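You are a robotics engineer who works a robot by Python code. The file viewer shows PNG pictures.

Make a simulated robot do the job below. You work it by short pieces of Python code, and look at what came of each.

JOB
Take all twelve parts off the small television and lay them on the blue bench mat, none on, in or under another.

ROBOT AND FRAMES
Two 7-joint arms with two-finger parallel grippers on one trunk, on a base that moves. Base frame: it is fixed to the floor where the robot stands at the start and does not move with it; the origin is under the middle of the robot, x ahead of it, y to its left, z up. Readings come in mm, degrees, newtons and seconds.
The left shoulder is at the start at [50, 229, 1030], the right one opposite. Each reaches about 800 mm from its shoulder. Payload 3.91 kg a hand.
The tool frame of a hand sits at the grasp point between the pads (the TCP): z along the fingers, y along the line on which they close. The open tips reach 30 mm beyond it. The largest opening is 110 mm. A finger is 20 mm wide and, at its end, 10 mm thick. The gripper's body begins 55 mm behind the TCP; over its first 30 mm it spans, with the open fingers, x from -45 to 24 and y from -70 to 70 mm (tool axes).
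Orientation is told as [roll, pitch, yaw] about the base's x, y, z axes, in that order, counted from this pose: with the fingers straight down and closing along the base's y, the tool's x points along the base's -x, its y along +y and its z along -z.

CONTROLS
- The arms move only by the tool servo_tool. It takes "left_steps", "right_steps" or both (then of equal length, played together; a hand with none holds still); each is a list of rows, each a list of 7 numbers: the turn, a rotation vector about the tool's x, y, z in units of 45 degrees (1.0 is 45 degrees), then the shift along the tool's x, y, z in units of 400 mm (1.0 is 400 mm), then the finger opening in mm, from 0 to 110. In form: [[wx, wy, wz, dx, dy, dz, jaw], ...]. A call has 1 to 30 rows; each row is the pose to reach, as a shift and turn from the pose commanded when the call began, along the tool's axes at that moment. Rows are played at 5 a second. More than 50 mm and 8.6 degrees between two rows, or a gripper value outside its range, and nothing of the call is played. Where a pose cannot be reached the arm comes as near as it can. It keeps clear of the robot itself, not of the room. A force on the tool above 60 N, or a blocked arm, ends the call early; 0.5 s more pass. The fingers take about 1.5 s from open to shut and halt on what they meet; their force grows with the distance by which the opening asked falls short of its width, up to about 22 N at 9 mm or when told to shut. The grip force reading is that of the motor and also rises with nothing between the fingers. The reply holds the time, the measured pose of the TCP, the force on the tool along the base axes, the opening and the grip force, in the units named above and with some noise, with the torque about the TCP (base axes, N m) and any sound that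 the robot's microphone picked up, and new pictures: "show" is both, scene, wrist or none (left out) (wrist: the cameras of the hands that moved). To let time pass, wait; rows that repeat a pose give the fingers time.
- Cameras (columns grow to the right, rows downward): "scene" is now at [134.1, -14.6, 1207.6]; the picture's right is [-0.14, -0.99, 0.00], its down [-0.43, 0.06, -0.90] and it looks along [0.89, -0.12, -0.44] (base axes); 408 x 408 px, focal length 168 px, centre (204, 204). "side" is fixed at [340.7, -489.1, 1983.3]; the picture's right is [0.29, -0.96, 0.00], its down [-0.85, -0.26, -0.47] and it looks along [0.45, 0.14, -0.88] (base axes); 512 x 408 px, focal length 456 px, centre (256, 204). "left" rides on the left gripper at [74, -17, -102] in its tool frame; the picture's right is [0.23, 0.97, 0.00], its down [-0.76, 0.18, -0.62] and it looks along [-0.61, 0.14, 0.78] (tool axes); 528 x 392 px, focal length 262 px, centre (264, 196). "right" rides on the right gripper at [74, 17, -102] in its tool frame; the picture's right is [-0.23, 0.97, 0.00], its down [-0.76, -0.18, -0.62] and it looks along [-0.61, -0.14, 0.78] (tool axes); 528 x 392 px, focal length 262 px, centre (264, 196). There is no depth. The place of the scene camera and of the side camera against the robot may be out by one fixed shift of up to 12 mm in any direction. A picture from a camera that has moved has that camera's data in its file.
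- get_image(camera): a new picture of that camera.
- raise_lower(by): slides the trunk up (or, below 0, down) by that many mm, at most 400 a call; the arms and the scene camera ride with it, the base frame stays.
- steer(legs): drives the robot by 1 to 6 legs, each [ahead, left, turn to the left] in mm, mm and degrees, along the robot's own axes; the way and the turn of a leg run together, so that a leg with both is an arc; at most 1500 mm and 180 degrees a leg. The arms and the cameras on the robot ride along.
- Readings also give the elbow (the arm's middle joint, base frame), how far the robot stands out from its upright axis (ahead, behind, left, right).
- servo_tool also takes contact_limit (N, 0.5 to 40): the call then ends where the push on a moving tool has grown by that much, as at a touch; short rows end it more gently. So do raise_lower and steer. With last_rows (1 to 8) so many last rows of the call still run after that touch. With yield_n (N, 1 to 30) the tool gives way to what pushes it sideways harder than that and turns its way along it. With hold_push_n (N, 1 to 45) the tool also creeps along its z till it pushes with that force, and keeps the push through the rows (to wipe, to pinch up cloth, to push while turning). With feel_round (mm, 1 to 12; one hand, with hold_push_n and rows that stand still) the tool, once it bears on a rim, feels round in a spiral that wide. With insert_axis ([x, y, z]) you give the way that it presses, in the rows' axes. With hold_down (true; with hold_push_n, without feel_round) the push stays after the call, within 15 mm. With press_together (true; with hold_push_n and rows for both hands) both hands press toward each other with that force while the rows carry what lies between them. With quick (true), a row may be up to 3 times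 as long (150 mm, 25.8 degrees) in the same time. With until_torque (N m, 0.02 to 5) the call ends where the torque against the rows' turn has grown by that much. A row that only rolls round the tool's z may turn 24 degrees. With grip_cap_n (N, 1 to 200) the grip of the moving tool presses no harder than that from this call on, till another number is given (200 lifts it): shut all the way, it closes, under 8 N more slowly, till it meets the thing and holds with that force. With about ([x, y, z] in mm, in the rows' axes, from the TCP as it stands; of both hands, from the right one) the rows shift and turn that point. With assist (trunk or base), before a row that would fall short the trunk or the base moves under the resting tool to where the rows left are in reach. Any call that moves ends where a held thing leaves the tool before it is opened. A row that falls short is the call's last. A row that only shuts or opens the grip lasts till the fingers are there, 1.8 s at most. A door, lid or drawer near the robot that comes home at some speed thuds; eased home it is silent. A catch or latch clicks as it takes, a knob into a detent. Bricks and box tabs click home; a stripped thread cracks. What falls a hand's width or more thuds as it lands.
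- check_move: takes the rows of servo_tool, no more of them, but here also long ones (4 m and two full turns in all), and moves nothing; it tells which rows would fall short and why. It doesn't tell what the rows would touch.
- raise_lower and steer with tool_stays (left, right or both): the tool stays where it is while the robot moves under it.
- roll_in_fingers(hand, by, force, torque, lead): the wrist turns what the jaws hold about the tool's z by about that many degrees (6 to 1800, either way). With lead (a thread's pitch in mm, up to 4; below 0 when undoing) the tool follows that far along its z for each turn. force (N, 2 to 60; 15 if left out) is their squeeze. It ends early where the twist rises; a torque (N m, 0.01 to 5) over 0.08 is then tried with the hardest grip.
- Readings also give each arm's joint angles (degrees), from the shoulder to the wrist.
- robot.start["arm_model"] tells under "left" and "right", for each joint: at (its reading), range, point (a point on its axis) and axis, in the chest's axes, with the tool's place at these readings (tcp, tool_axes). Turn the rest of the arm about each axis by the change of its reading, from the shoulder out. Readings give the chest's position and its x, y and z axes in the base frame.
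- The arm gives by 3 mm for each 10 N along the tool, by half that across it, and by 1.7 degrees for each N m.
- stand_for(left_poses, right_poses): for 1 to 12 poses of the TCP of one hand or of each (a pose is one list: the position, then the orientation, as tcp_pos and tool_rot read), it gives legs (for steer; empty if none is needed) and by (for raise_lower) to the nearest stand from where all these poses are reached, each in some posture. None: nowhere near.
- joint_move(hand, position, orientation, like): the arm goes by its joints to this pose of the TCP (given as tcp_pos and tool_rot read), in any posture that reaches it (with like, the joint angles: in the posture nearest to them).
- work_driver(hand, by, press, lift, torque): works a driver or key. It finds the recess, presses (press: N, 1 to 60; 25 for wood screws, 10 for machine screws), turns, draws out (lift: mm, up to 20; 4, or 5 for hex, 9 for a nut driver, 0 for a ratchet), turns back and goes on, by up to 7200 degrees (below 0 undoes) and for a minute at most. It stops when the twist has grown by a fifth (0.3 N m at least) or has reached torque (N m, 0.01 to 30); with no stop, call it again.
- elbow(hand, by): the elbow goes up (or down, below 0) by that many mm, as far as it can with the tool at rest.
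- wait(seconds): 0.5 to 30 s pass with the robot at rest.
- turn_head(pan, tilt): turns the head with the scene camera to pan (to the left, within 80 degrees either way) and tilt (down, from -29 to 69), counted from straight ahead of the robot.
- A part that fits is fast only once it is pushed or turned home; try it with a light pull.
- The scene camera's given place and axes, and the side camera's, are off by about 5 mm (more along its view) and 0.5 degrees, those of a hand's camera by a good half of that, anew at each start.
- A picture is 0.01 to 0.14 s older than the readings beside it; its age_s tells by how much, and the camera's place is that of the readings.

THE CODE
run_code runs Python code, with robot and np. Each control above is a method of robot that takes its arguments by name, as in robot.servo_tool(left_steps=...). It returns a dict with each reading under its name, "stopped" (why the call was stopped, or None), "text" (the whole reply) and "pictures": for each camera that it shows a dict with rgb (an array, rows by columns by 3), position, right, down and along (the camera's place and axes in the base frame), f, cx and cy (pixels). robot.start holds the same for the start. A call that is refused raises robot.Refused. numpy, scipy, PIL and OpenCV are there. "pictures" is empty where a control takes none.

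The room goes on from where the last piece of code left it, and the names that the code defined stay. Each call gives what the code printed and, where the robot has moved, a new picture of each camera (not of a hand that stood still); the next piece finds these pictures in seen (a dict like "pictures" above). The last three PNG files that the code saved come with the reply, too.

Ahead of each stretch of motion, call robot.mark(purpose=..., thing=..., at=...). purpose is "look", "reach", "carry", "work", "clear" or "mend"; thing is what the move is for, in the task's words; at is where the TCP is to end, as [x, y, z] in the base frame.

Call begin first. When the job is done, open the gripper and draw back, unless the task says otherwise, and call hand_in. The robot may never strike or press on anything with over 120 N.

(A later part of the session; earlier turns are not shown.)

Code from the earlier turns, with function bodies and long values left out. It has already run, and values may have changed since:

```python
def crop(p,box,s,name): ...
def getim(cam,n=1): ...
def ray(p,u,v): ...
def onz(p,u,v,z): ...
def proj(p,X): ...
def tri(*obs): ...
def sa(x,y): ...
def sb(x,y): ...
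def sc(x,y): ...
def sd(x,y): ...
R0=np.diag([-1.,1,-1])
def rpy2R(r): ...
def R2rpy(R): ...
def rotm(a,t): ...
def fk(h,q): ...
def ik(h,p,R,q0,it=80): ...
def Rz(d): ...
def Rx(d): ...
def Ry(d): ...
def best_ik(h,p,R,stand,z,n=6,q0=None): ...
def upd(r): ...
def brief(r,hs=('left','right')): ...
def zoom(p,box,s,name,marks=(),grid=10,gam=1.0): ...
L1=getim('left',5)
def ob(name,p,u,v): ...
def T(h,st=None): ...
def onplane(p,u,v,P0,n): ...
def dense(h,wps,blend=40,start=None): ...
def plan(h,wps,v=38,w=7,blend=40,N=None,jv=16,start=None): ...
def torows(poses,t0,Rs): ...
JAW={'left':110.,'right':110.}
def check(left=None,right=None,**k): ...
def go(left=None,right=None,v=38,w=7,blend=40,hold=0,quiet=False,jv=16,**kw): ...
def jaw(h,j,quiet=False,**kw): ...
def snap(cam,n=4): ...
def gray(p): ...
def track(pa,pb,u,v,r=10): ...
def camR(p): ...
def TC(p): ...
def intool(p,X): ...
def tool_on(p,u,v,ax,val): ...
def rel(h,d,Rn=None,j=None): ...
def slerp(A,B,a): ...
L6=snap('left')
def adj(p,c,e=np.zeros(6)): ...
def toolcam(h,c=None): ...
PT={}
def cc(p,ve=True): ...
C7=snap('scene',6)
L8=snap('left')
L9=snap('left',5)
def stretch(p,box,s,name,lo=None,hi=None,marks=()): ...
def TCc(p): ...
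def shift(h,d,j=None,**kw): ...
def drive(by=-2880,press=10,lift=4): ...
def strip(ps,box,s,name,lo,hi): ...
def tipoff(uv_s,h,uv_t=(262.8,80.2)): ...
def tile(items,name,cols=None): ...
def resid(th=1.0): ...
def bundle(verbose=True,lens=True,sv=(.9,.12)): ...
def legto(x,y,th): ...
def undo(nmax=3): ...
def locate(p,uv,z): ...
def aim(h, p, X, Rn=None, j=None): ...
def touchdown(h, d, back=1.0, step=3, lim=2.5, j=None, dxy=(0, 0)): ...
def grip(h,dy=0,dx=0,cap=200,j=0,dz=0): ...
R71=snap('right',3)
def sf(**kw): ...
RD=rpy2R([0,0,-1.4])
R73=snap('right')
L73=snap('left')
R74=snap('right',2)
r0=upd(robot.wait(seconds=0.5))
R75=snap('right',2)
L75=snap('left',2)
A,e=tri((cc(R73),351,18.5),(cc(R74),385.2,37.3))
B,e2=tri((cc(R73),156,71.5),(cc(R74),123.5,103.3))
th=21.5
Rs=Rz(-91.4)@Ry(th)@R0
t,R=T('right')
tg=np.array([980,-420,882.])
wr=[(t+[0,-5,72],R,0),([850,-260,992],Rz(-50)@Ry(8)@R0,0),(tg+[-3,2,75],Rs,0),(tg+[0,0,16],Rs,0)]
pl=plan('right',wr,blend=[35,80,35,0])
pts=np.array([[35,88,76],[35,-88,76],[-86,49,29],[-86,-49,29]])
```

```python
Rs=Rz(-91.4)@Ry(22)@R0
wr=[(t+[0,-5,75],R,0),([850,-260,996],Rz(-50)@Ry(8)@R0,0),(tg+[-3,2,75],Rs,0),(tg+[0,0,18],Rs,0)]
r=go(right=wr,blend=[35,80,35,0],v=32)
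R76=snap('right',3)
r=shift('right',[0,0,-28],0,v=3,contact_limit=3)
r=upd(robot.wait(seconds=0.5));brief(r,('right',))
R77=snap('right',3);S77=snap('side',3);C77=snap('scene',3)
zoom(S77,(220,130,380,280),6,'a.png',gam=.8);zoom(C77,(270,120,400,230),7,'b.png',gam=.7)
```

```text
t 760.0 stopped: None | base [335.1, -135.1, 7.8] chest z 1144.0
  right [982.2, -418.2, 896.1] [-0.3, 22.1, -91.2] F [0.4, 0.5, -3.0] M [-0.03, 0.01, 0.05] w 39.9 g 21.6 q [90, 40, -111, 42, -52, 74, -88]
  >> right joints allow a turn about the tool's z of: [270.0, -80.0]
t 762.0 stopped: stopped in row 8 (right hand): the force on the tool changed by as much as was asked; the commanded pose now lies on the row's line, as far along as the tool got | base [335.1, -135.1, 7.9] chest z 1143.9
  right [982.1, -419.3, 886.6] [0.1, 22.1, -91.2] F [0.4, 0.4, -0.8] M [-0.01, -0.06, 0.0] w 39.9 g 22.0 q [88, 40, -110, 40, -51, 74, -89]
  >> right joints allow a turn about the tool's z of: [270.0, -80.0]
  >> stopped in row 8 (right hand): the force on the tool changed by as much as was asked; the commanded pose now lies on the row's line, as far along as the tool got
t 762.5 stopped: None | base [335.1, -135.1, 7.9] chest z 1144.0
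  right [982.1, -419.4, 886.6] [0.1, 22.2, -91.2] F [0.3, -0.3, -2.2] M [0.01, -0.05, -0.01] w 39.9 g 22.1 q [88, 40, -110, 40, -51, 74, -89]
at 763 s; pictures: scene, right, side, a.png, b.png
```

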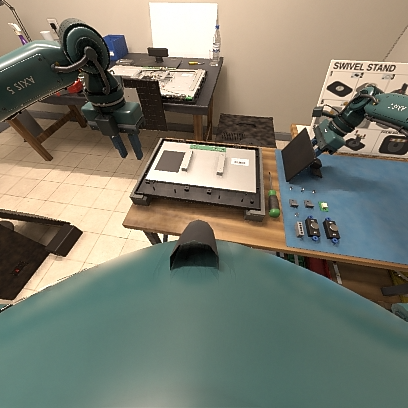

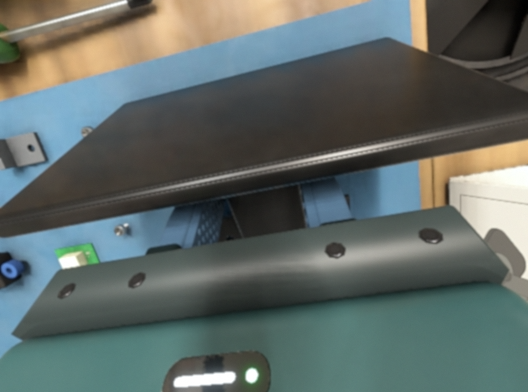

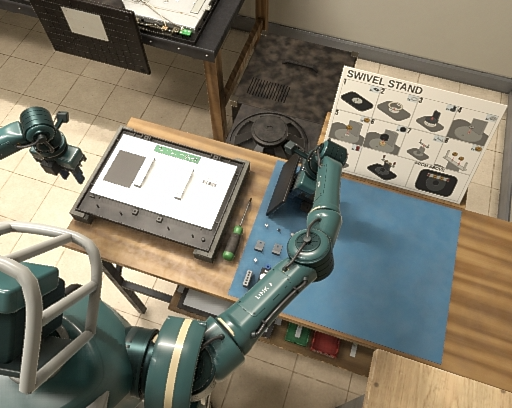

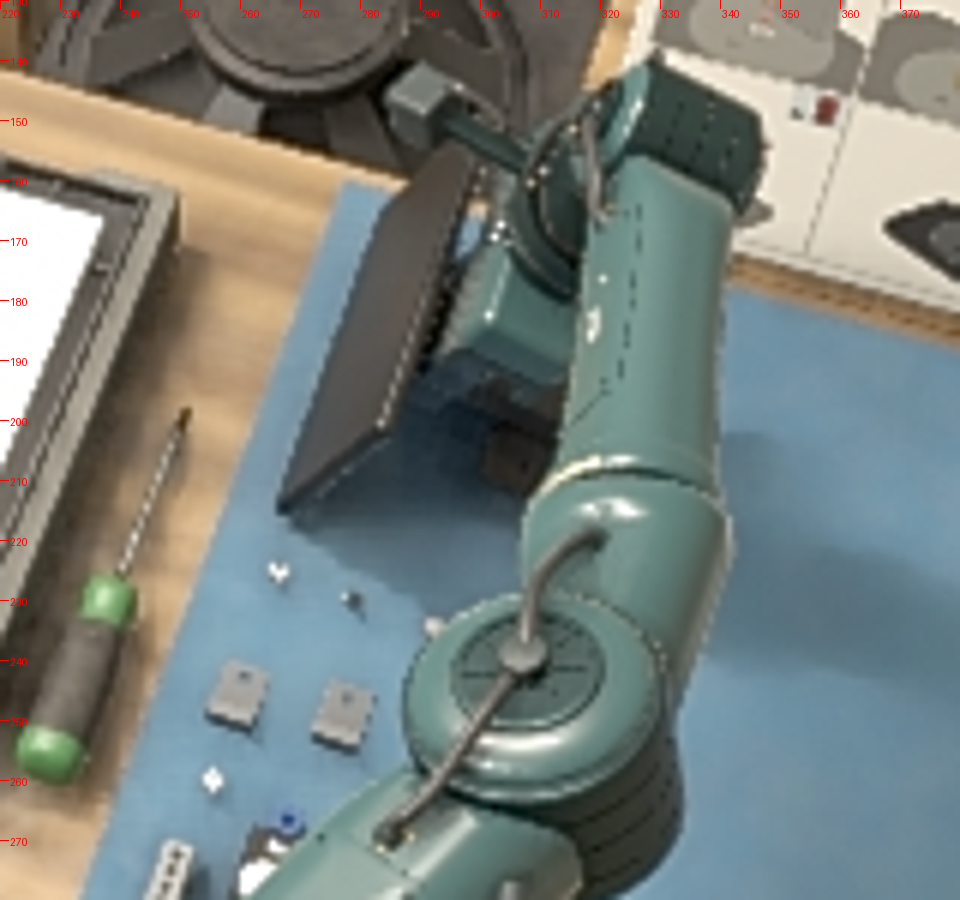

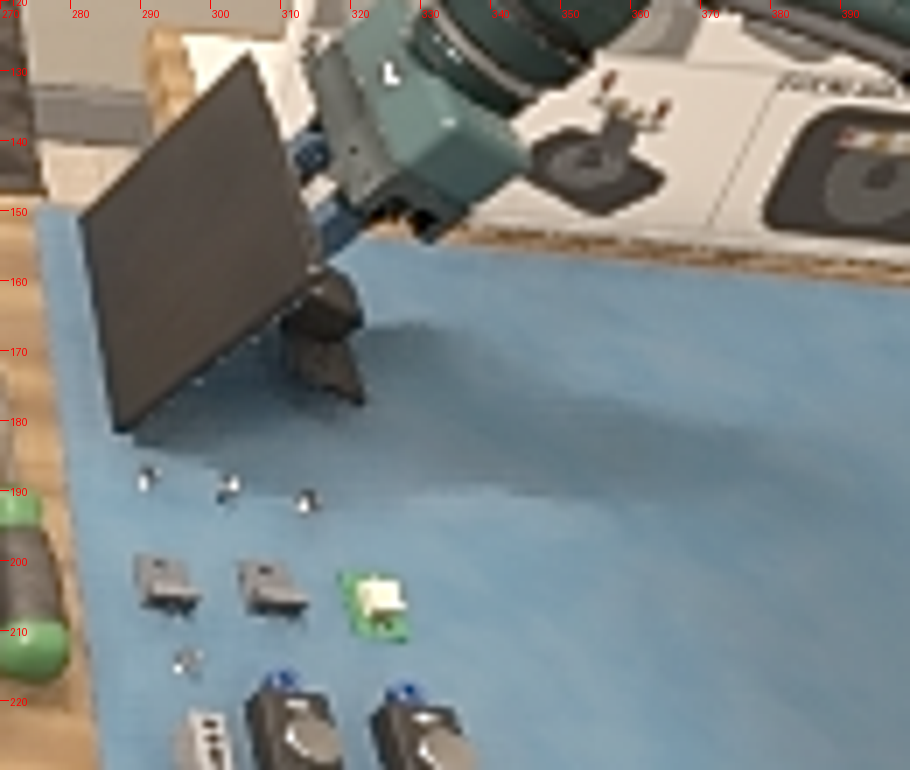

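```python
r=shift('right',[0,0,-3],0,v=1.5,contact_limit=5)
robot.mark(purpose='clear',thing='stand',at=[982,-455,970])
r=jaw('right',54)
R78=snap('right',3);C78=snap('scene',3)
tile([(R77,(0,0,528,260),1.5,.7),(R78,(0,0,528,260),1.5,.7)],'a.png',1);zoom(C78,(270,120,400,230),7,'b.png',gam=.7)
```

```text
t 763.9 stopped: stopped in row 4 (right hand): the force on the tool changed by as much as was asked; the commanded pose now lies on the row's line, as far along as the tool got | base [335.1, -135.1, 7.9] chest z 1144.0
  right [981.3, -420.6, 886.7] [0.2, 22.6, -91.0] F [0.2, 0.7, 1.0] M [0.1, -0.01, 0.0] w 39.9 g 21.5 q [88, 40, -110, 40, -51, 74, -89]
  >> right joints allow a turn about the tool's z of: [270.0, -80.0]
  >> stopped in row 4 (right hand): the force on the tool changed by as much as was asked; the commanded pose now lies on the row's line, as far along as the tool got
t 764.7 stopped: None | base [335.1, -135.1, 7.9] chest z 1144.0
  right [980.8, -420.1, 886.9] [-0.2, 22.1, -91.5] F [0.1, 0.8, 1.3] M [0.0, 0.03, 0.0] w 53.9 g 0.1 q [88, 40, -110, 40, -52, 74, -88]
  >> right joints allow a turn about the tool's z of: [270.0, -80.0]
at 765 s; pictures: scene, right, side, a.png, b.png
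```

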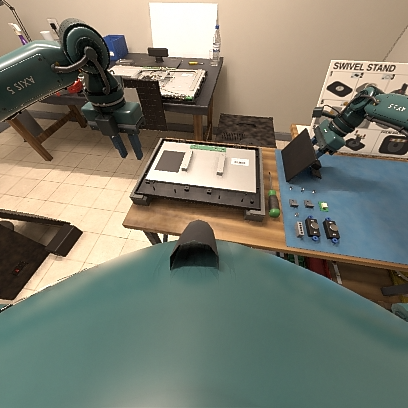

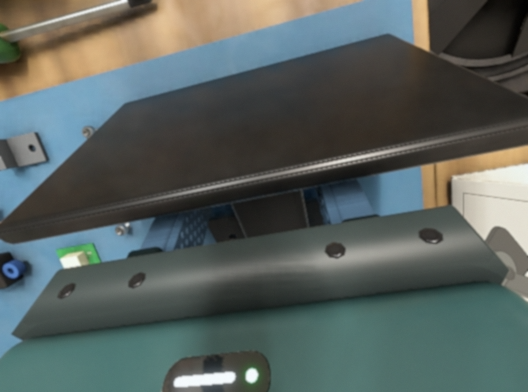

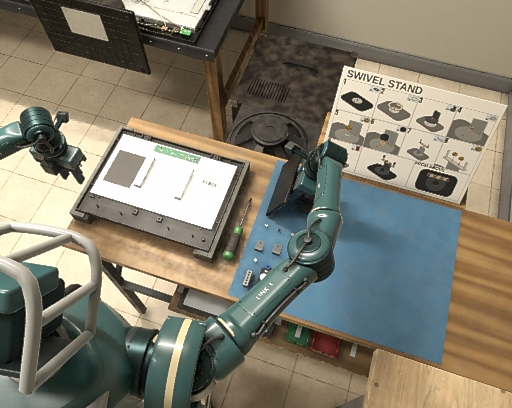

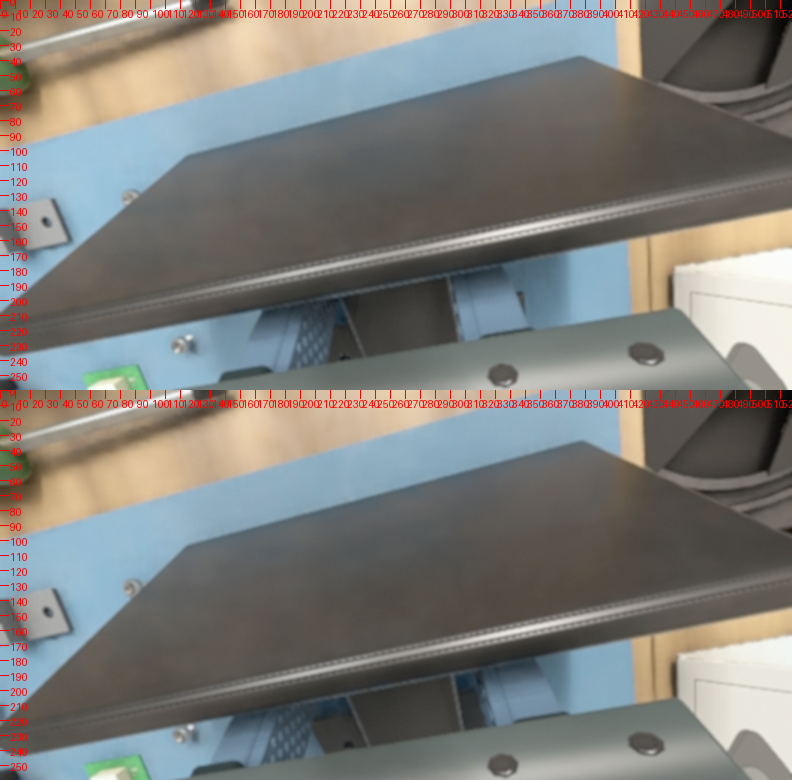

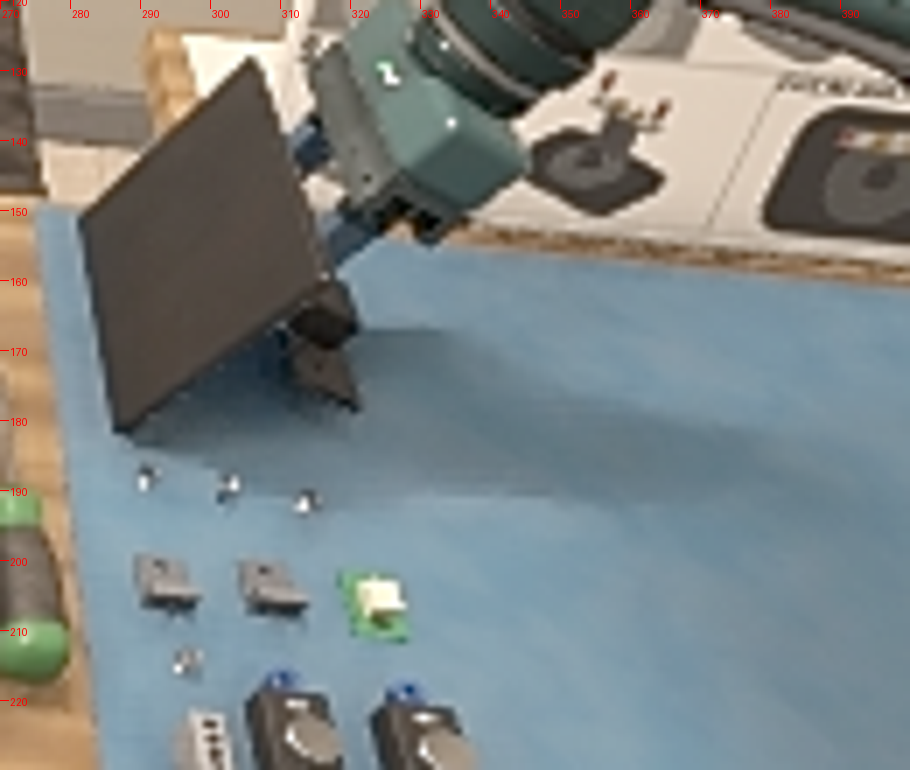

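```python
railL=np.array([901,1.4,888.]);railR=np.array([898.3,-116.8,888.])
def railposes(a,up=0,dx=0):
    RL_=Rz(-1.4)@Rx(-a)@rpy2R([0,0,180]);RR_=Rz(-1.4)@Rx(a)@rpy2R([0,0,180])
    return (railL+[dx,0,0]-RL_[:,2]*(22+up),RL_),(railR-[dx,0,0]-RR_[:,2]*(22+up),RR_)
t,R=T('right')
for a,dx in ((8,0),(11,0),(14,0),(17,0),(20,0),(8,30),(11,30),(14,30)):
    (pl_,RL_),(pr_,RR_)=railposes(a,0,dx);(ql,_),(qr,_)=railposes(a,45,dx)
    wl=[(ql+[0,20,50],RL_,30),(ql,RL_,30),(pl_,RL_,30)]
    wr=[(t-R[:,2]*88,R,54),(qr+[0,-50,70],RR_,30),(qr,RR_,30),(pr_,RR_,30)]
    print(a,dx,end=' ');c=check(left=wl,right=wr,blend=30)
```

```text
8 0 check: every row is in reach
11 0 check: every row is in reach
14 0 check: every row is in reach
17 0 check: every row is in reach
20 0 check: every row is in reach
8 30 check: every row is in reach
11 30 check: every row is in reach
14 30 check: every row is in reach
at 765 s; pictures: scene, side
```

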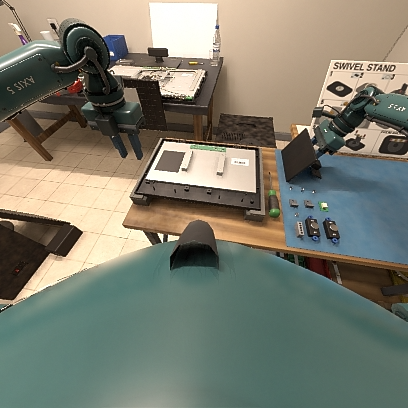

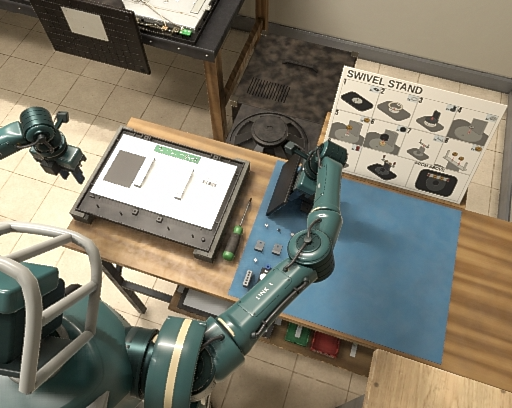

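```python
tc=toolcam('left');tr=toolcam('right')
for uv in [(52,199),(455,262),(0,262),(497,326)]: print('L',uv,onz(tc,*uv,-55),onplane(tc,*uv,np.array([24,0,0]),np.array([1,0,0])))
for uv in [(60,268),(455,206),(13,337),(508,280),(0,365),(528,300)]: print('R',uv,onz(tr,*uv,-55),onplane(tr,*uv,np.array([24,0,0]),np.array([1,0,0])))
t,R=TC(L8)
zoom(C7,(170,60,270,180),9,'a.png',gam=.7,marks=[t+R@[24,y,z] for y in(-70,-60,60,70) for z in(-55,-85,-115)])
```

```text
L (52, 199) [ 21.14 -56.23 -55.  ] [ 24.   -53.93 -57.78]
L (455, 262) [ 21.5   55.95 -55.  ] [ 24.    52.42 -57.45]
L (0, 262) [ -8.88 -77.88 -55.  ] [ 24.   -52.43 -75.13]
L (497, 326) [-10.69 100.04 -55.  ] [ 24.    51.62 -75.77]
R (60, 268) [ 22.43 -54.63 -55.  ] [ 24.   -52.3  -56.53]
R (455, 206) [ 21.47  55.99 -55.  ] [ 24.    54.2  -57.42]
R (13, 337) [ -12.44 -104.64  -55.  ] [ 24.   -51.25 -75.93]
R (508, 280) [-15.53  78.93 -55.  ] [ 24.    52.37 -76.91]
R (0, 365) [ -35.48 -133.93  -55.  ] [ 24.   -49.24 -81.88]
R (528, 300) [-30.1  89.6 -55. ] [ 24.    52.79 -80.73]
at 765 s; pictures: a.png
```

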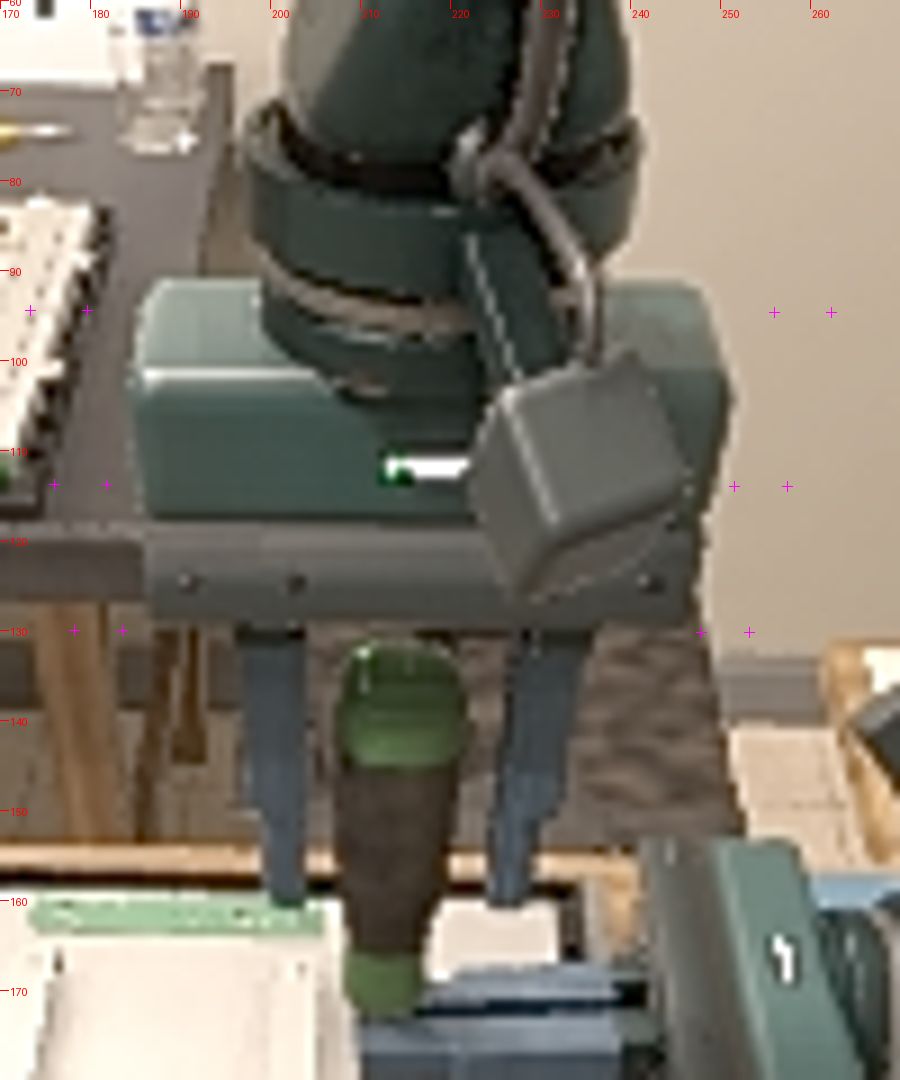

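```python
(pl_,RL_),(pr_,RR_)=railposes(7,-2);(ql,_),(qr,_)=railposes(7,28)
t,R=T('right')
wr=[(t-R[:,2]*95,R,54),([930,-300,1015],slerp(R,RR_,.55),45),(qr+[0,-15,55],RR_,34),(qr,RR_,34)]
wl=[(ql+[-10,25,55],RL_,34),(ql,RL_,34)]
pl=plan('right',wr,blend=[22,60,30,0])
for p_,R_,j in pl[:14]: print((p_+R_@[10,0,30]).round(),end=' ')
c=check(left=wl,right=wr,blend=[22,60,30,0])
```

```text
[ 981. -402.  870.] [ 981. -411.  891.] [ 981. -424.  924.] [ 978. -423.  953.] [ 972. -402.  959.] [ 967. -381.  964.] [ 961. -361.  969.] [ 955. -340.  974.] [ 950. -320.  979.] [ 944. -298.  982.] [ 938. -275.  982.] [ 933. -251.  981.] [ 928. -226.  978.] [ 923. -200.  974.] check: every row is in reach
at 765 s; pictures: scene, side
```

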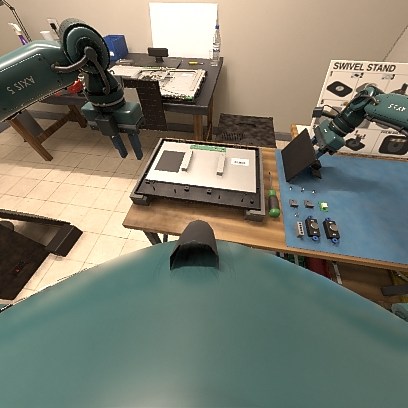

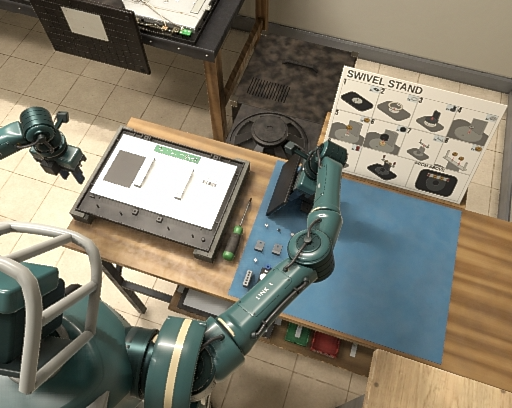

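```python
wr=[(t-R[:,2]*112,R,54),([930,-300,1022],slerp(R,RR_,.55),45),(qr+[0,-15,55],RR_,34),(qr,RR_,34)]
robot.mark(purpose='reach',thing='panel',at=pr_.round().tolist())
r=go(left=wl,right=wr,blend=[22,60,30,0])
L80=snap('left');R80=snap('right')
rp=[railL+Rz(-1.4)@[x,y,0] for x in(-50,50) for y in(-10,10)]+[railR+Rz(-1.4)@[x,y,0] for x in(-50,50) for y in(-10,10)]
zoom(cc(L80),(170,0,370,230),5,'a.png',gam=1.2,marks=rp)
zoom(cc(R80),(150,0,350,230),5,'b.png',gam=1.2,marks=rp)
```

```text
t 769.1 stopped: None | base [335.1, -135.1, 7.8] chest z 1143.6
  left [900.7, 7.3, 935.9] [7.3, 0.1, 178.7] F [0.3, 0.3, 0.1] M [0.0, 0.04, 0.0] w 33.1 g 0.1 q [82, 13, -78, 58, -96, 90, 35]
  right [898.8, -121.3, 935.8] [-7.1, 0.0, 178.7] F [-0.6, 0.2, 0.5] M [-0.01, -0.04, -0.01] w 34.7 g 0.0 q [108, 11, -127, 69, -55, 62, 52]
  >> left joints allow a turn about the tool's z of: [200.0, -140.0]
  >> right joints allow a turn about the tool's z of: [130.0, -230.0]
at 769 s; pictures: scene, right, left, side, a.png, b.png
```

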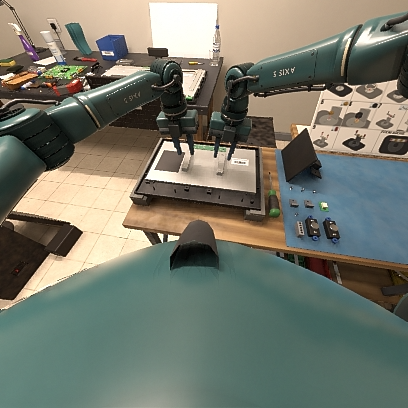

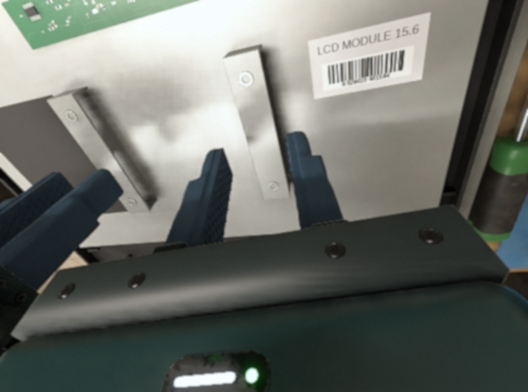

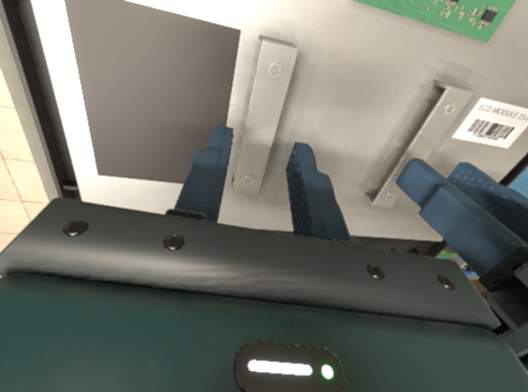

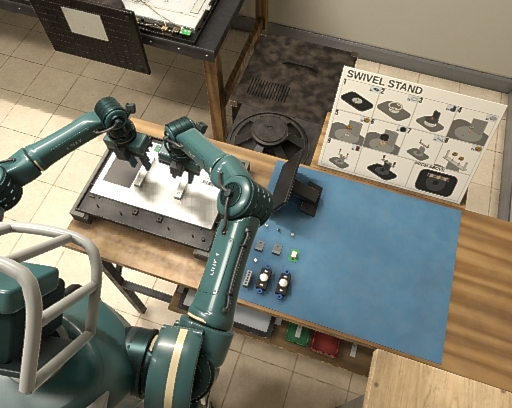

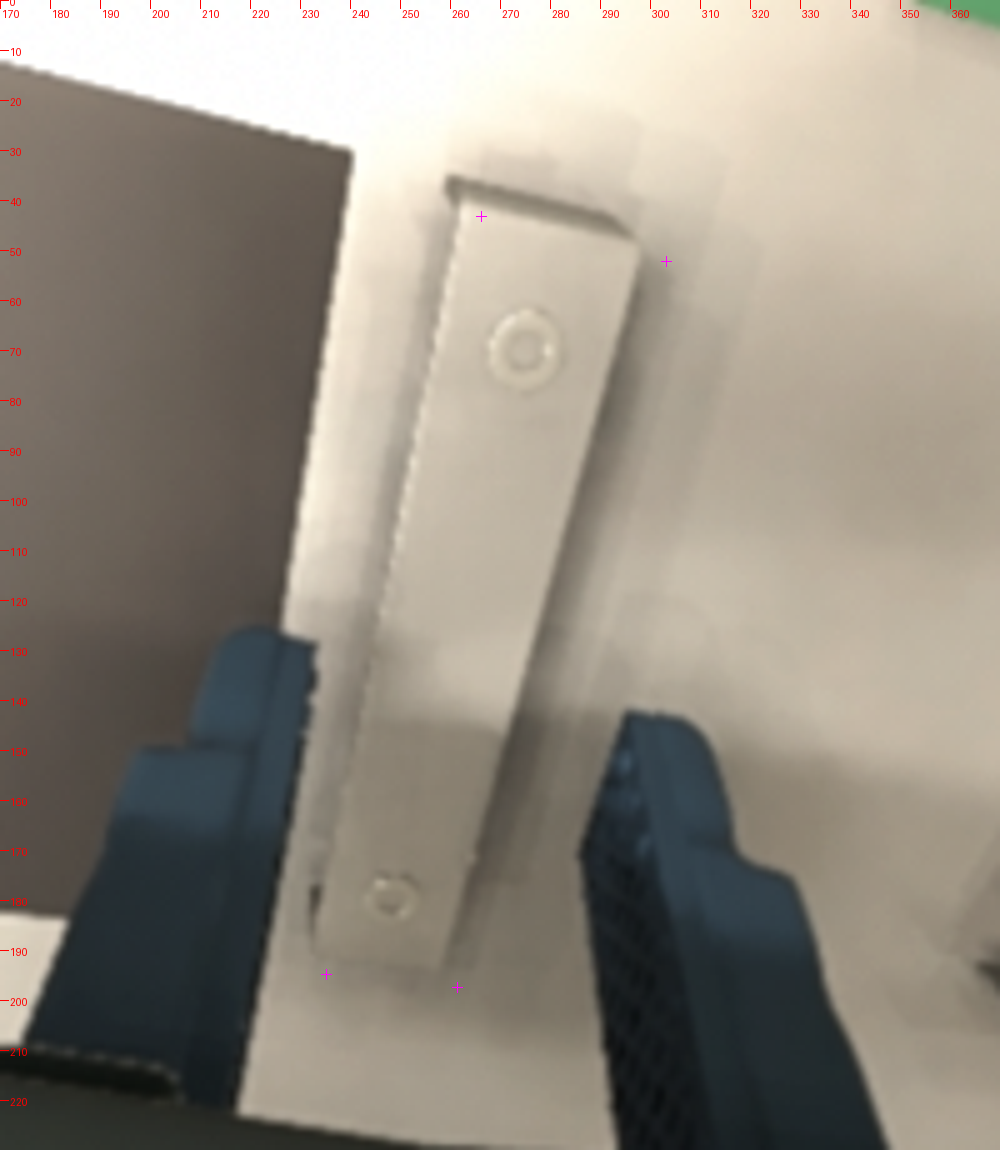

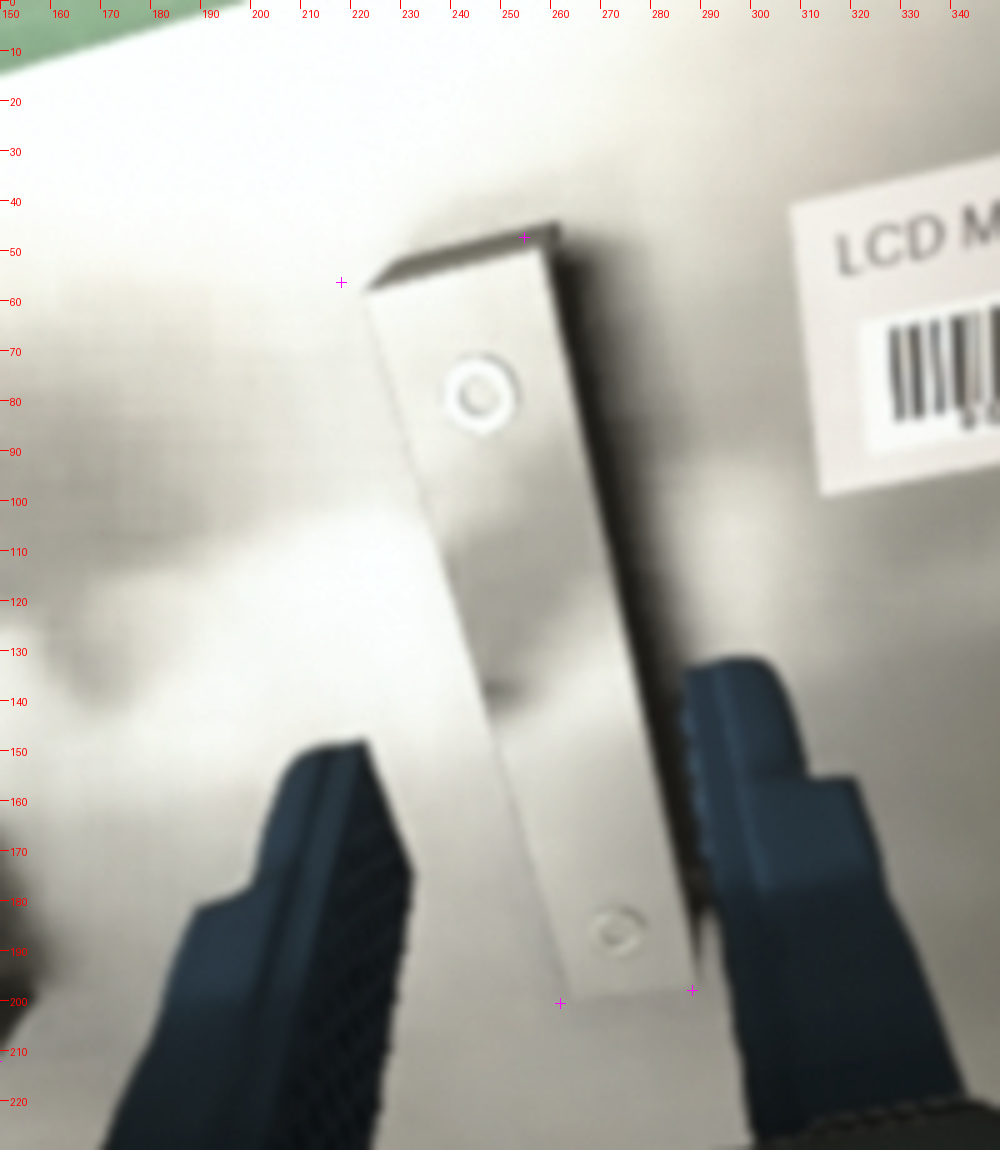

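```python
RES={}
for h,p,a,b in (('left',L80,(274.8,69.8),(248.3,179)),('right',R80,(246.3,78.8),(273.3,186))):
    for z in (884,886,888,890):
        A=onz(cc(p),*a,z);B=onz(cc(p),*b,z);print(h,z,np.linalg.norm(A-B).round(2),intool(p,(A+B)/2),(A+B)/2,np.degrees(np.arctan2(*(A-B)[1::-1])).round(2))
    print(TC(p)[0])
print(tri((cc(L80),274.8,69.8),(cc(R80),72,116)),tri((cc(R80),246.3,78.8),(cc(L80),450,108)))
```

```text
left 884 75.17 [ 0.99 -1.18 51.81] [901.4    3.43 884.  ] -1.82
left 886 74.19 [ 1.92 -1.36 49.77] [902.34   3.84 886.  ] -1.82
left 888 73.21 [ 2.84 -1.55 47.73] [903.28   4.25 888.  ] -1.82
left 890 72.23 [ 3.77 -1.73 45.69] [904.22   4.66 890.  ] -1.82
[900.58   8.72 935.55]
right 884 75.89 [-1.16  1.53 51.85] [ 895.8  -117.19  884.  ] -1.7
right 886 74.89 [-0.19  1.77 49.8 ] [ 896.76 -117.7   886.  ] -1.7
right 888 73.89 [ 0.78  2.01 47.76] [ 897.72 -118.21  888.  ] -1.7
right 890 72.89 [ 1.75  2.25 45.71] [ 898.68 -118.72  890.  ] -1.7
[ 896.96 -122.09  935.64]
(array([938.12,   2.38, 884.85]), [1.0, 1.0]) (array([ 934.96, -118.5 ,  884.46]), [1.1, 1.1])
at 769 s; pictures: none, as the robot has not moved
```

```python
r=go(left=[rel('left',[1.2,-1.0,12],None,30),rel('left',[1.2,-1.0,30.3],None,30)],right=[rel('right',[-0.5,1.2,12],None,30),rel('right',[-0.5,1.2,30.3],None,30)],v=6,blend=4,contact_limit=3)
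L81=snap('left',3);R81=snap('right',3)
tile([(L81,(180,10,360,230),3.5,1.1),(R81,(160,10,340,230),3.5,1.1)],'a.png')
print(TC(L81)[0],TC(R81)[0])
```

```text
t 771.2 stopped: None | base [335.1, -135.1, 7.9] chest z 1143.6
  left [902.3, 5.0, 907.1] [7.3, 0.1, 178.6] F [-0.8, 0.9, 0.0] M [0.04, 0.01, 0.0] w 30.3 g 0.1 q [80, 13, -79, 57, -97, 87, 34]
  right [897.0, -121.2, 906.7] [-7.1, 0.0, 178.8] F [-0.3, 0.2, -0.3] M [0.02, 0.04, 0.0] w 29.4 g 0.1 q [105, 11, -128, 68, -56, 60, 53]
  >> left joints allow a turn about the tool's z of: [200.0, -140.0]
  >> right joints allow a turn about the tool's z of: [130.0, -230.0]
[901.25   6.54 907.98] [ 896.77 -119.25  907.5 ]
at 771 s; pictures: scene, right, left, side, a.png
```

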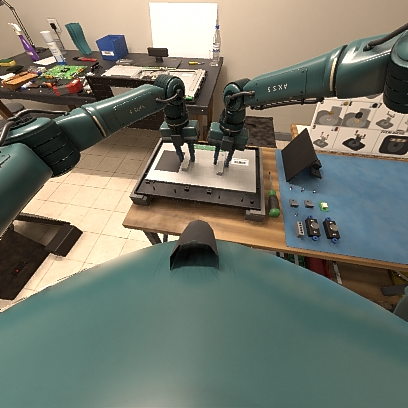

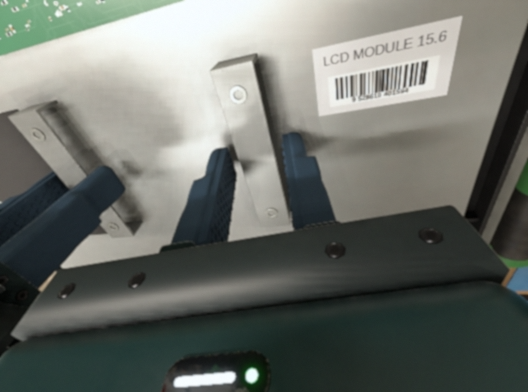

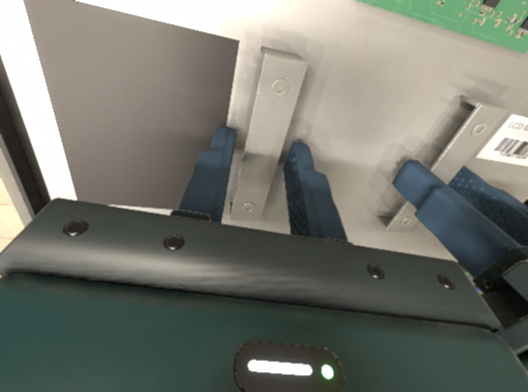

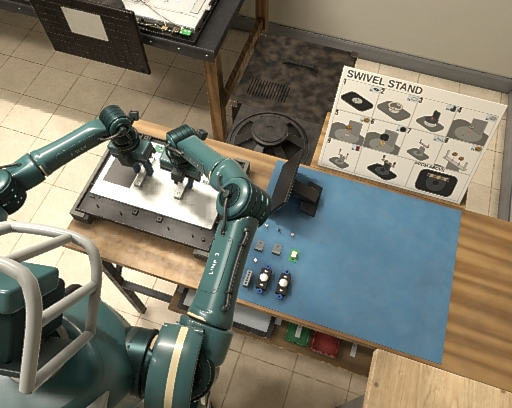

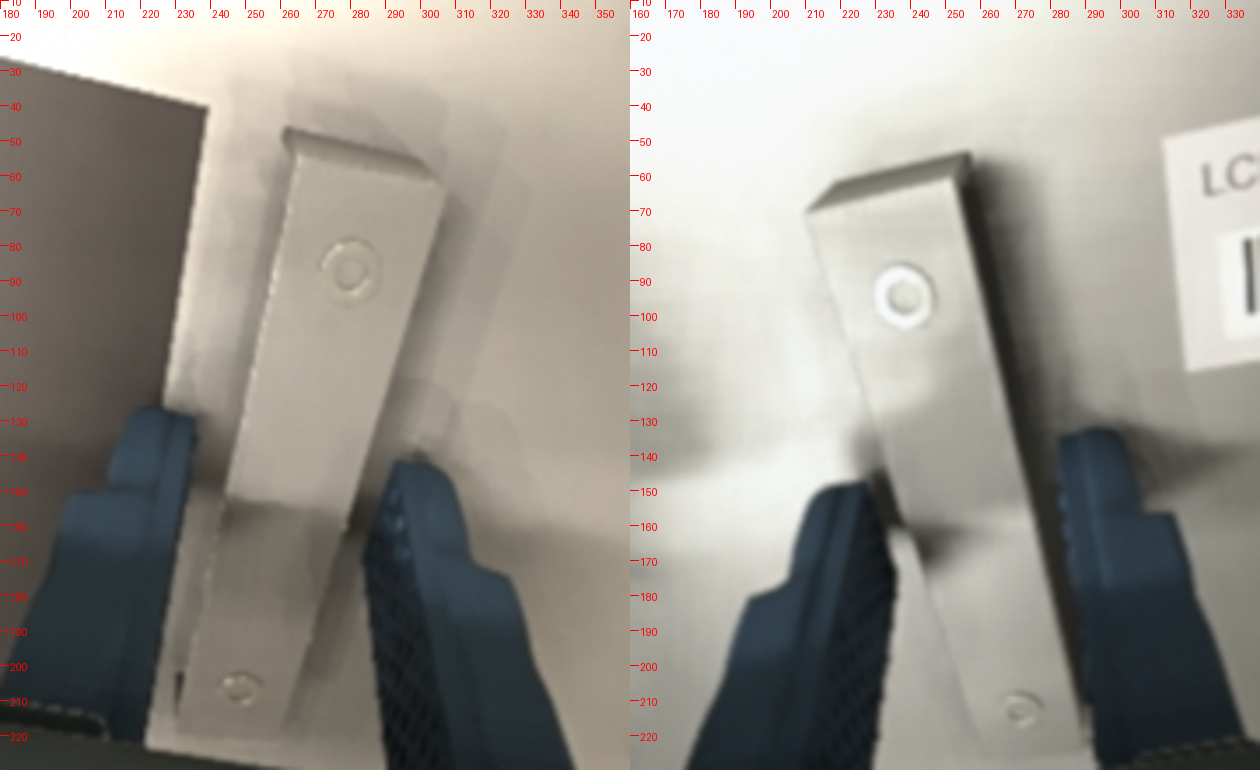

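```python
off={}
for h,p,a,b in (('left',L81,(279.8,87.2),(248.8,206.8)),('right',R81,(238.3,94.5),(271.3,212.5))):
    zs=np.arange(878,892,.1);e=[abs(np.linalg.norm(onz(cc(p),*a,z)-onz(cc(p),*b,z))-75) for z in zs];z=zs[np.argmin(e)]
    off[h]=intool(p,(onz(cc(p),*a,z)+onz(cc(p),*b,z))/2);print(h,z,off[h])
r=go(left=[rel('left',[0,off['left'][1]*.6,2])],right=[rel('right',[0,off['right'][1]*.6,2])],v=2,contact_limit=3)
r=upd(robot.servo_tool(left_steps=[[0,0,0,0,0,0,0]],right_steps=[[0,0,0,0,0,0,0]],grip_cap_n=200));JAW.update(left=0,right=0);brief(r)
robot.mark(purpose='carry',thing='panel',at=[782,-750,868])
def both(d,**kw):
    return go(left=[(T('left')[0]+np.array(d,float),None,0)],right=[(T('right')[0]+np.array(d,float),None,0)],**kw)
assert 15<r['left_grip_width']<24 and 15<r['right_grip_width']<24
r=both([0,0,22],v=4,contact_limit=18)
r=upd(robot.wait(seconds=0.5));brief(r)
L82=snap('left',3);R82=snap('right',3);S82=snap('side',3);C82=snap('scene',3)
tile([(L82,(180,10,360,230),3.5,1.1),(R82,(160,10,340,230),3.5,1.1)],'a.png')
zoom(C82,(120,120,290,230),7,'b.png',gam=.8)
```

```text
left 886.600000000002 [ 0.84  0.33 21.59]
right 887.000000000002 [ 0.69 -0.28 20.7 ]
t 772.1 stopped: None | base [335.1, -135.1, 7.9] chest z 1143.6
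  left [902.4, 3.1, 905.2] [7.3, 0.1, 178.6] F [-0.2, 1.5, -0.1] M [-0.01, -0.01, 0.01] w 30.3 g 0.1 q [79, 12, -80, 57, -97, 87, 34]
  right [897.3, -119.8, 905.4] [-7.1, 0.0, 178.8] F [0.1, -0.5, 0.0] M [-0.01, 0.01, 0.0] w 29.4 g 0.1 q [105, 11, -128, 68, -56, 59, 53]
  >> left joints allow a turn about the tool's z of: [200.0, -140.0]
  >> right joints allow a turn about the tool's z of: [130.0, -230.0]
t 772.9 stopped: None | base [335.1, -135.1, 7.9] chest z 1143.6
  left [900.6, 3.9, 905.0] [7.3, 0.2, 178.6] F [-0.1, 0.3, -0.6] M [-0.01, 0.04, 0.01] w 19.9 g 22.1 q [79, 13, -80, 58, -97, 87, 34]
  right [897.2, -119.8, 905.3] [-7.1, 0.0, 178.7] F [0.4, -0.5, -0.6] M [-0.01, 0.03, -0.08] w 19.8 g 22.3 q [105, 11, -128, 68, -56, 59, 53]
  >> left joints allow a turn about the tool's z of: [200.0, -140.0]
  >> right joints allow a turn about the tool's z of: [130.0, -230.0]
t 774.9 stopped: None | base [335.1, -135.1, 7.8] chest z 1143.6
  left [902.9, 3.2, 926.2] [6.9, 0.0, 178.4] F [-2.4, 2.7, -4.2] M [0.03, -0.04, -0.06] w 19.9 g 22.0 q [81, 12, -79, 58, -96, 89, 34]
  right [898.3, -120.7, 926.1] [-7.2, -0.1, 178.5] F [2.3, -1.7, -2.2] M [0.07, 0.03, -0.17] w 19.8 g 22.1 q [107, 11, -127, 68, -56, 61, 53]
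  >> left joints allow a turn about the tool's z of: [200.0, -140.0]
  >> right joints allow a turn about the tool's z of: [130.0, -230.0]
t 775.4 stopped: None | base [335.1, -135.1, 7.8] chest z 1143.6
  left [902.8, 3.2, 926.4] [6.9, 0.0, 178.4] F [-1.4, 1.7, -5.6] M [0.11, -0.04, -0.07] w 19.9 g 22.0 q [81, 13, -79, 58, -96, 89, 35]
  right [898.2, -120.7, 926.3] [-7.2, 0.0, 178.5] F [1.8, -1.5, -2.7] M [0.11, 0.02, -0.17] w 19.8 g 22.0 q [107, 11, -127, 68, -56, 61, 53]
at 775 s; pictures: scene, right, left, side, a.png, b.png
```

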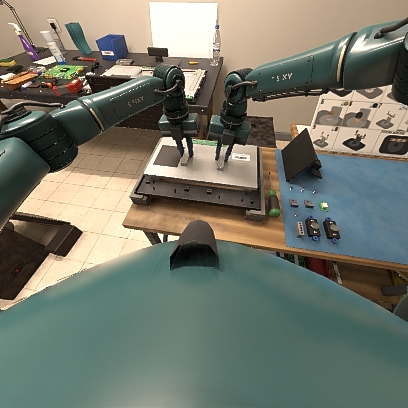

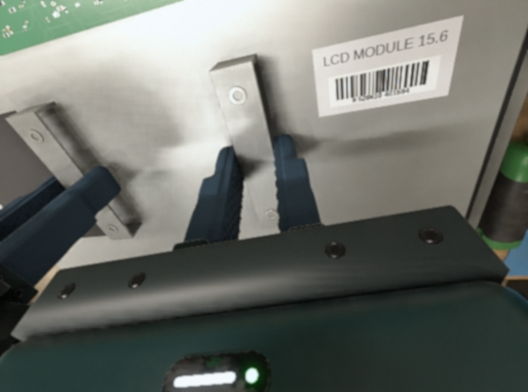

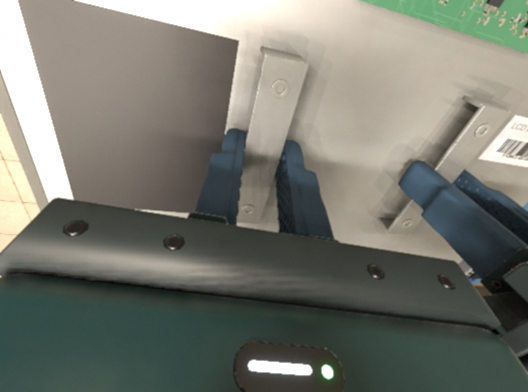

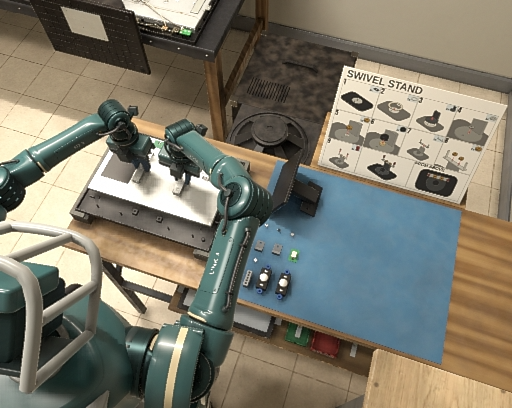

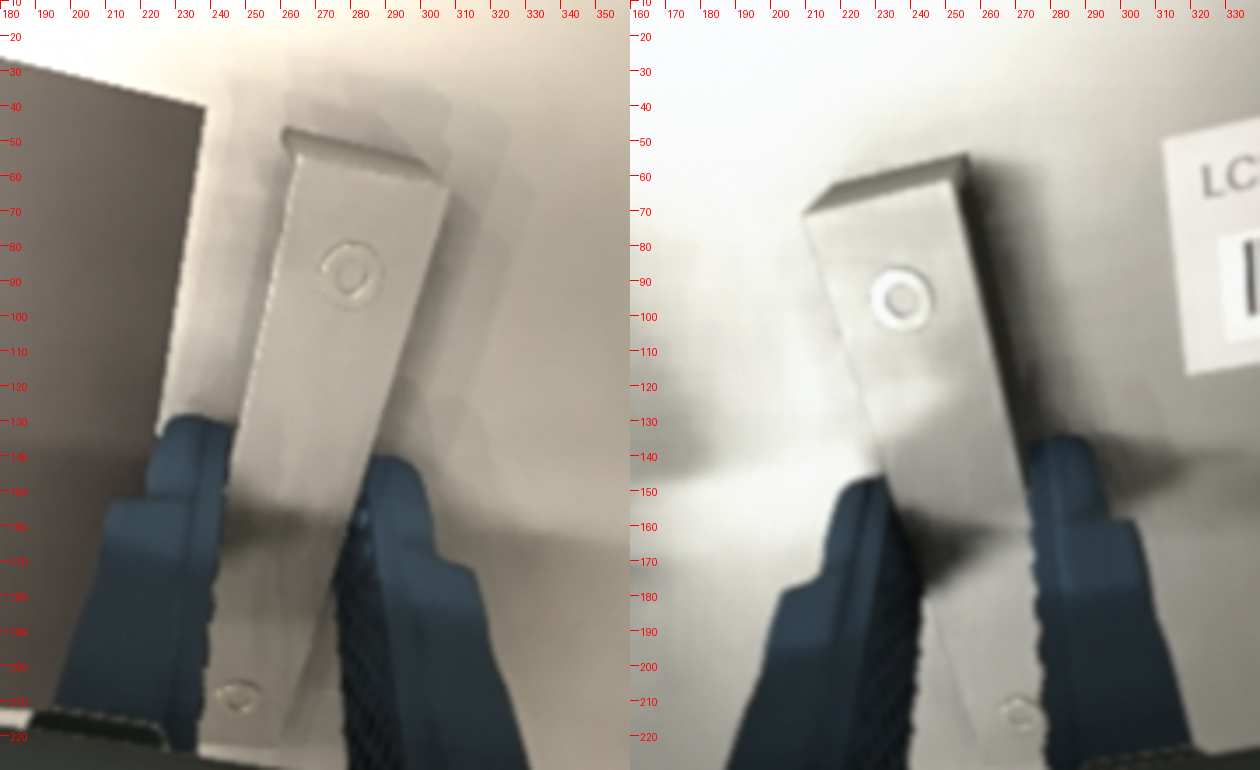

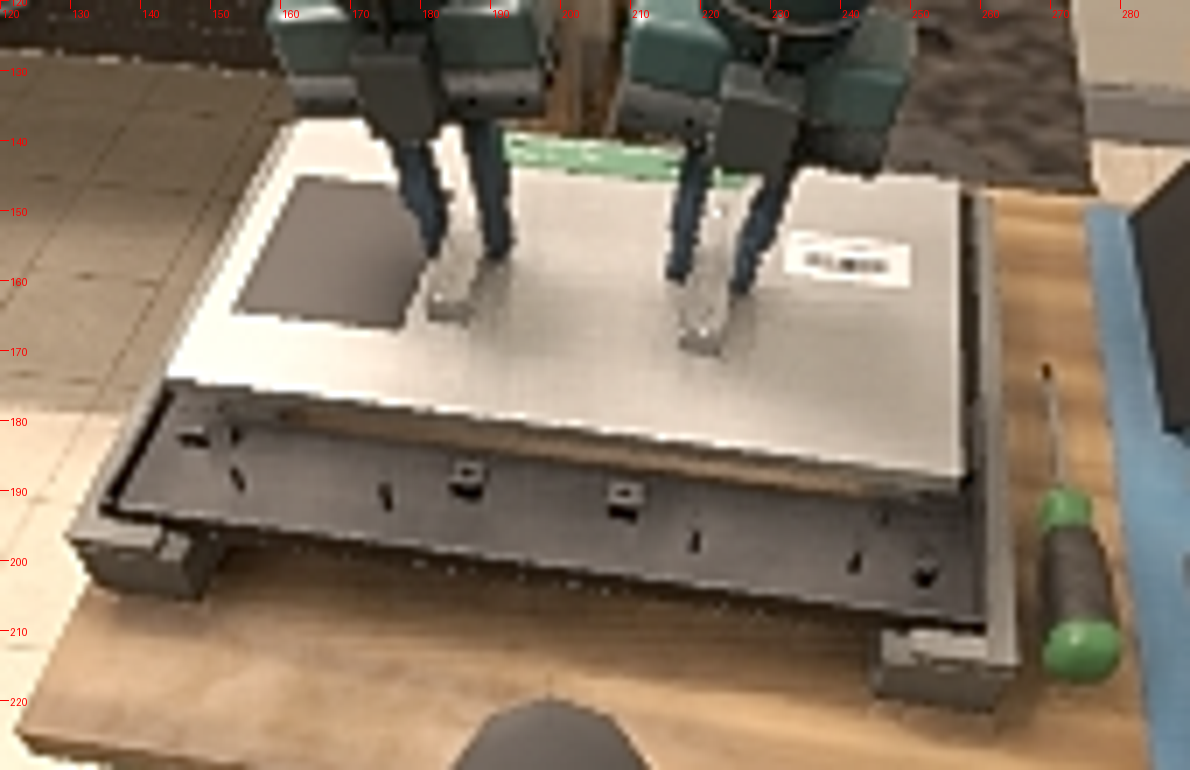

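```python
print('mat NR',onz(cc(R71),400,176,822),'R park', R71['position'])
def rigid(wps,v=26,w=4,blend=30,dry=False,**kw):
    # wps: (shift of the pair's middle, turn about z) from the present pose
    (tl,Rl),(tr_,Rr)=T('left'),T('right');C=(tl+tr_)/2
    pl=plan('left',[(C+np.array(d,float),Rz(a),0) for d,a in wps],v,w,blend,start=(C,np.eye(3)))
    assert len(pl)<=30,len(pl)
    Lp=[(p+Q@(tl-C),Q@Rl,0) for p,Q,j in pl];Rp=[(p+Q@(tr_-C),Q@Rr,0) for p,Q,j in pl]
    a=dict(left_steps=torows(Lp,tl,Rl),right_steps=torows(Rp,tr_,Rr))
    c=robot.check_move(**a);print('check:',c['text'])
    if dry or 'every row' not in c['text']: return None
    r=upd(robot.servo_tool(**a,**kw));brief(r);return r
st=(335,-410,-10);c0=np.array([775,-680,868])
print(best_ik('left',c0+[0,62,0],RL_,st,1143,q0=[80,0,-85,60,-95,80,70]),best_ik('right',c0-[0,62,0],RR_,st,1143,q0=[100,50,-115,80,-60,65,20]))
r=rigid([([0,0,45],0),([-110,-25,88],0)],blend=30)
L83=snap('left',2);R83=snap('right',2)
tile([(L83,(180,10,360,230),3,1.1),(R83,(160,10,340,230),3,1.1)],'a.png')
```

```text
mat NR [ 635.99 -868.07  822.  ] R park [ 654.8 -595.3 1112.7]
(16, array([  78.,   -7.,  -90.,   63., -100.,   79.,   79.])) (28, array([  99.,   47., -119.,   91.,  -77.,   64.,   30.]))
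check: every row is in reach
t 777.7 stopped: None | base [335.1, -135.1, 7.9] chest z 1143.6
  left [793.5, -20.6, 1014.1] [7.0, 0.0, 178.6] F [-1.0, 3.0, -2.0] M [-0.02, -0.06, 0.02] w 19.9 g 21.7 q [86, 24, -74, 92, -90, 98, 59]
  right [789.5, -144.1, 1014.8] [-6.8, -0.1, 178.6] F [-0.1, -3.9, -4.0] M [-0.06, 0.02, -0.08] w 19.8 g 21.9 q [127, 22, -126, 100, -55, 61, 69]
  >> left joints allow a turn about the tool's z of: [230.0, -110.0]
  >> right joints allow a turn about the tool's z of: [120.0, -250.0]
at 778 s; pictures: scene, right, left, side, a.png
```

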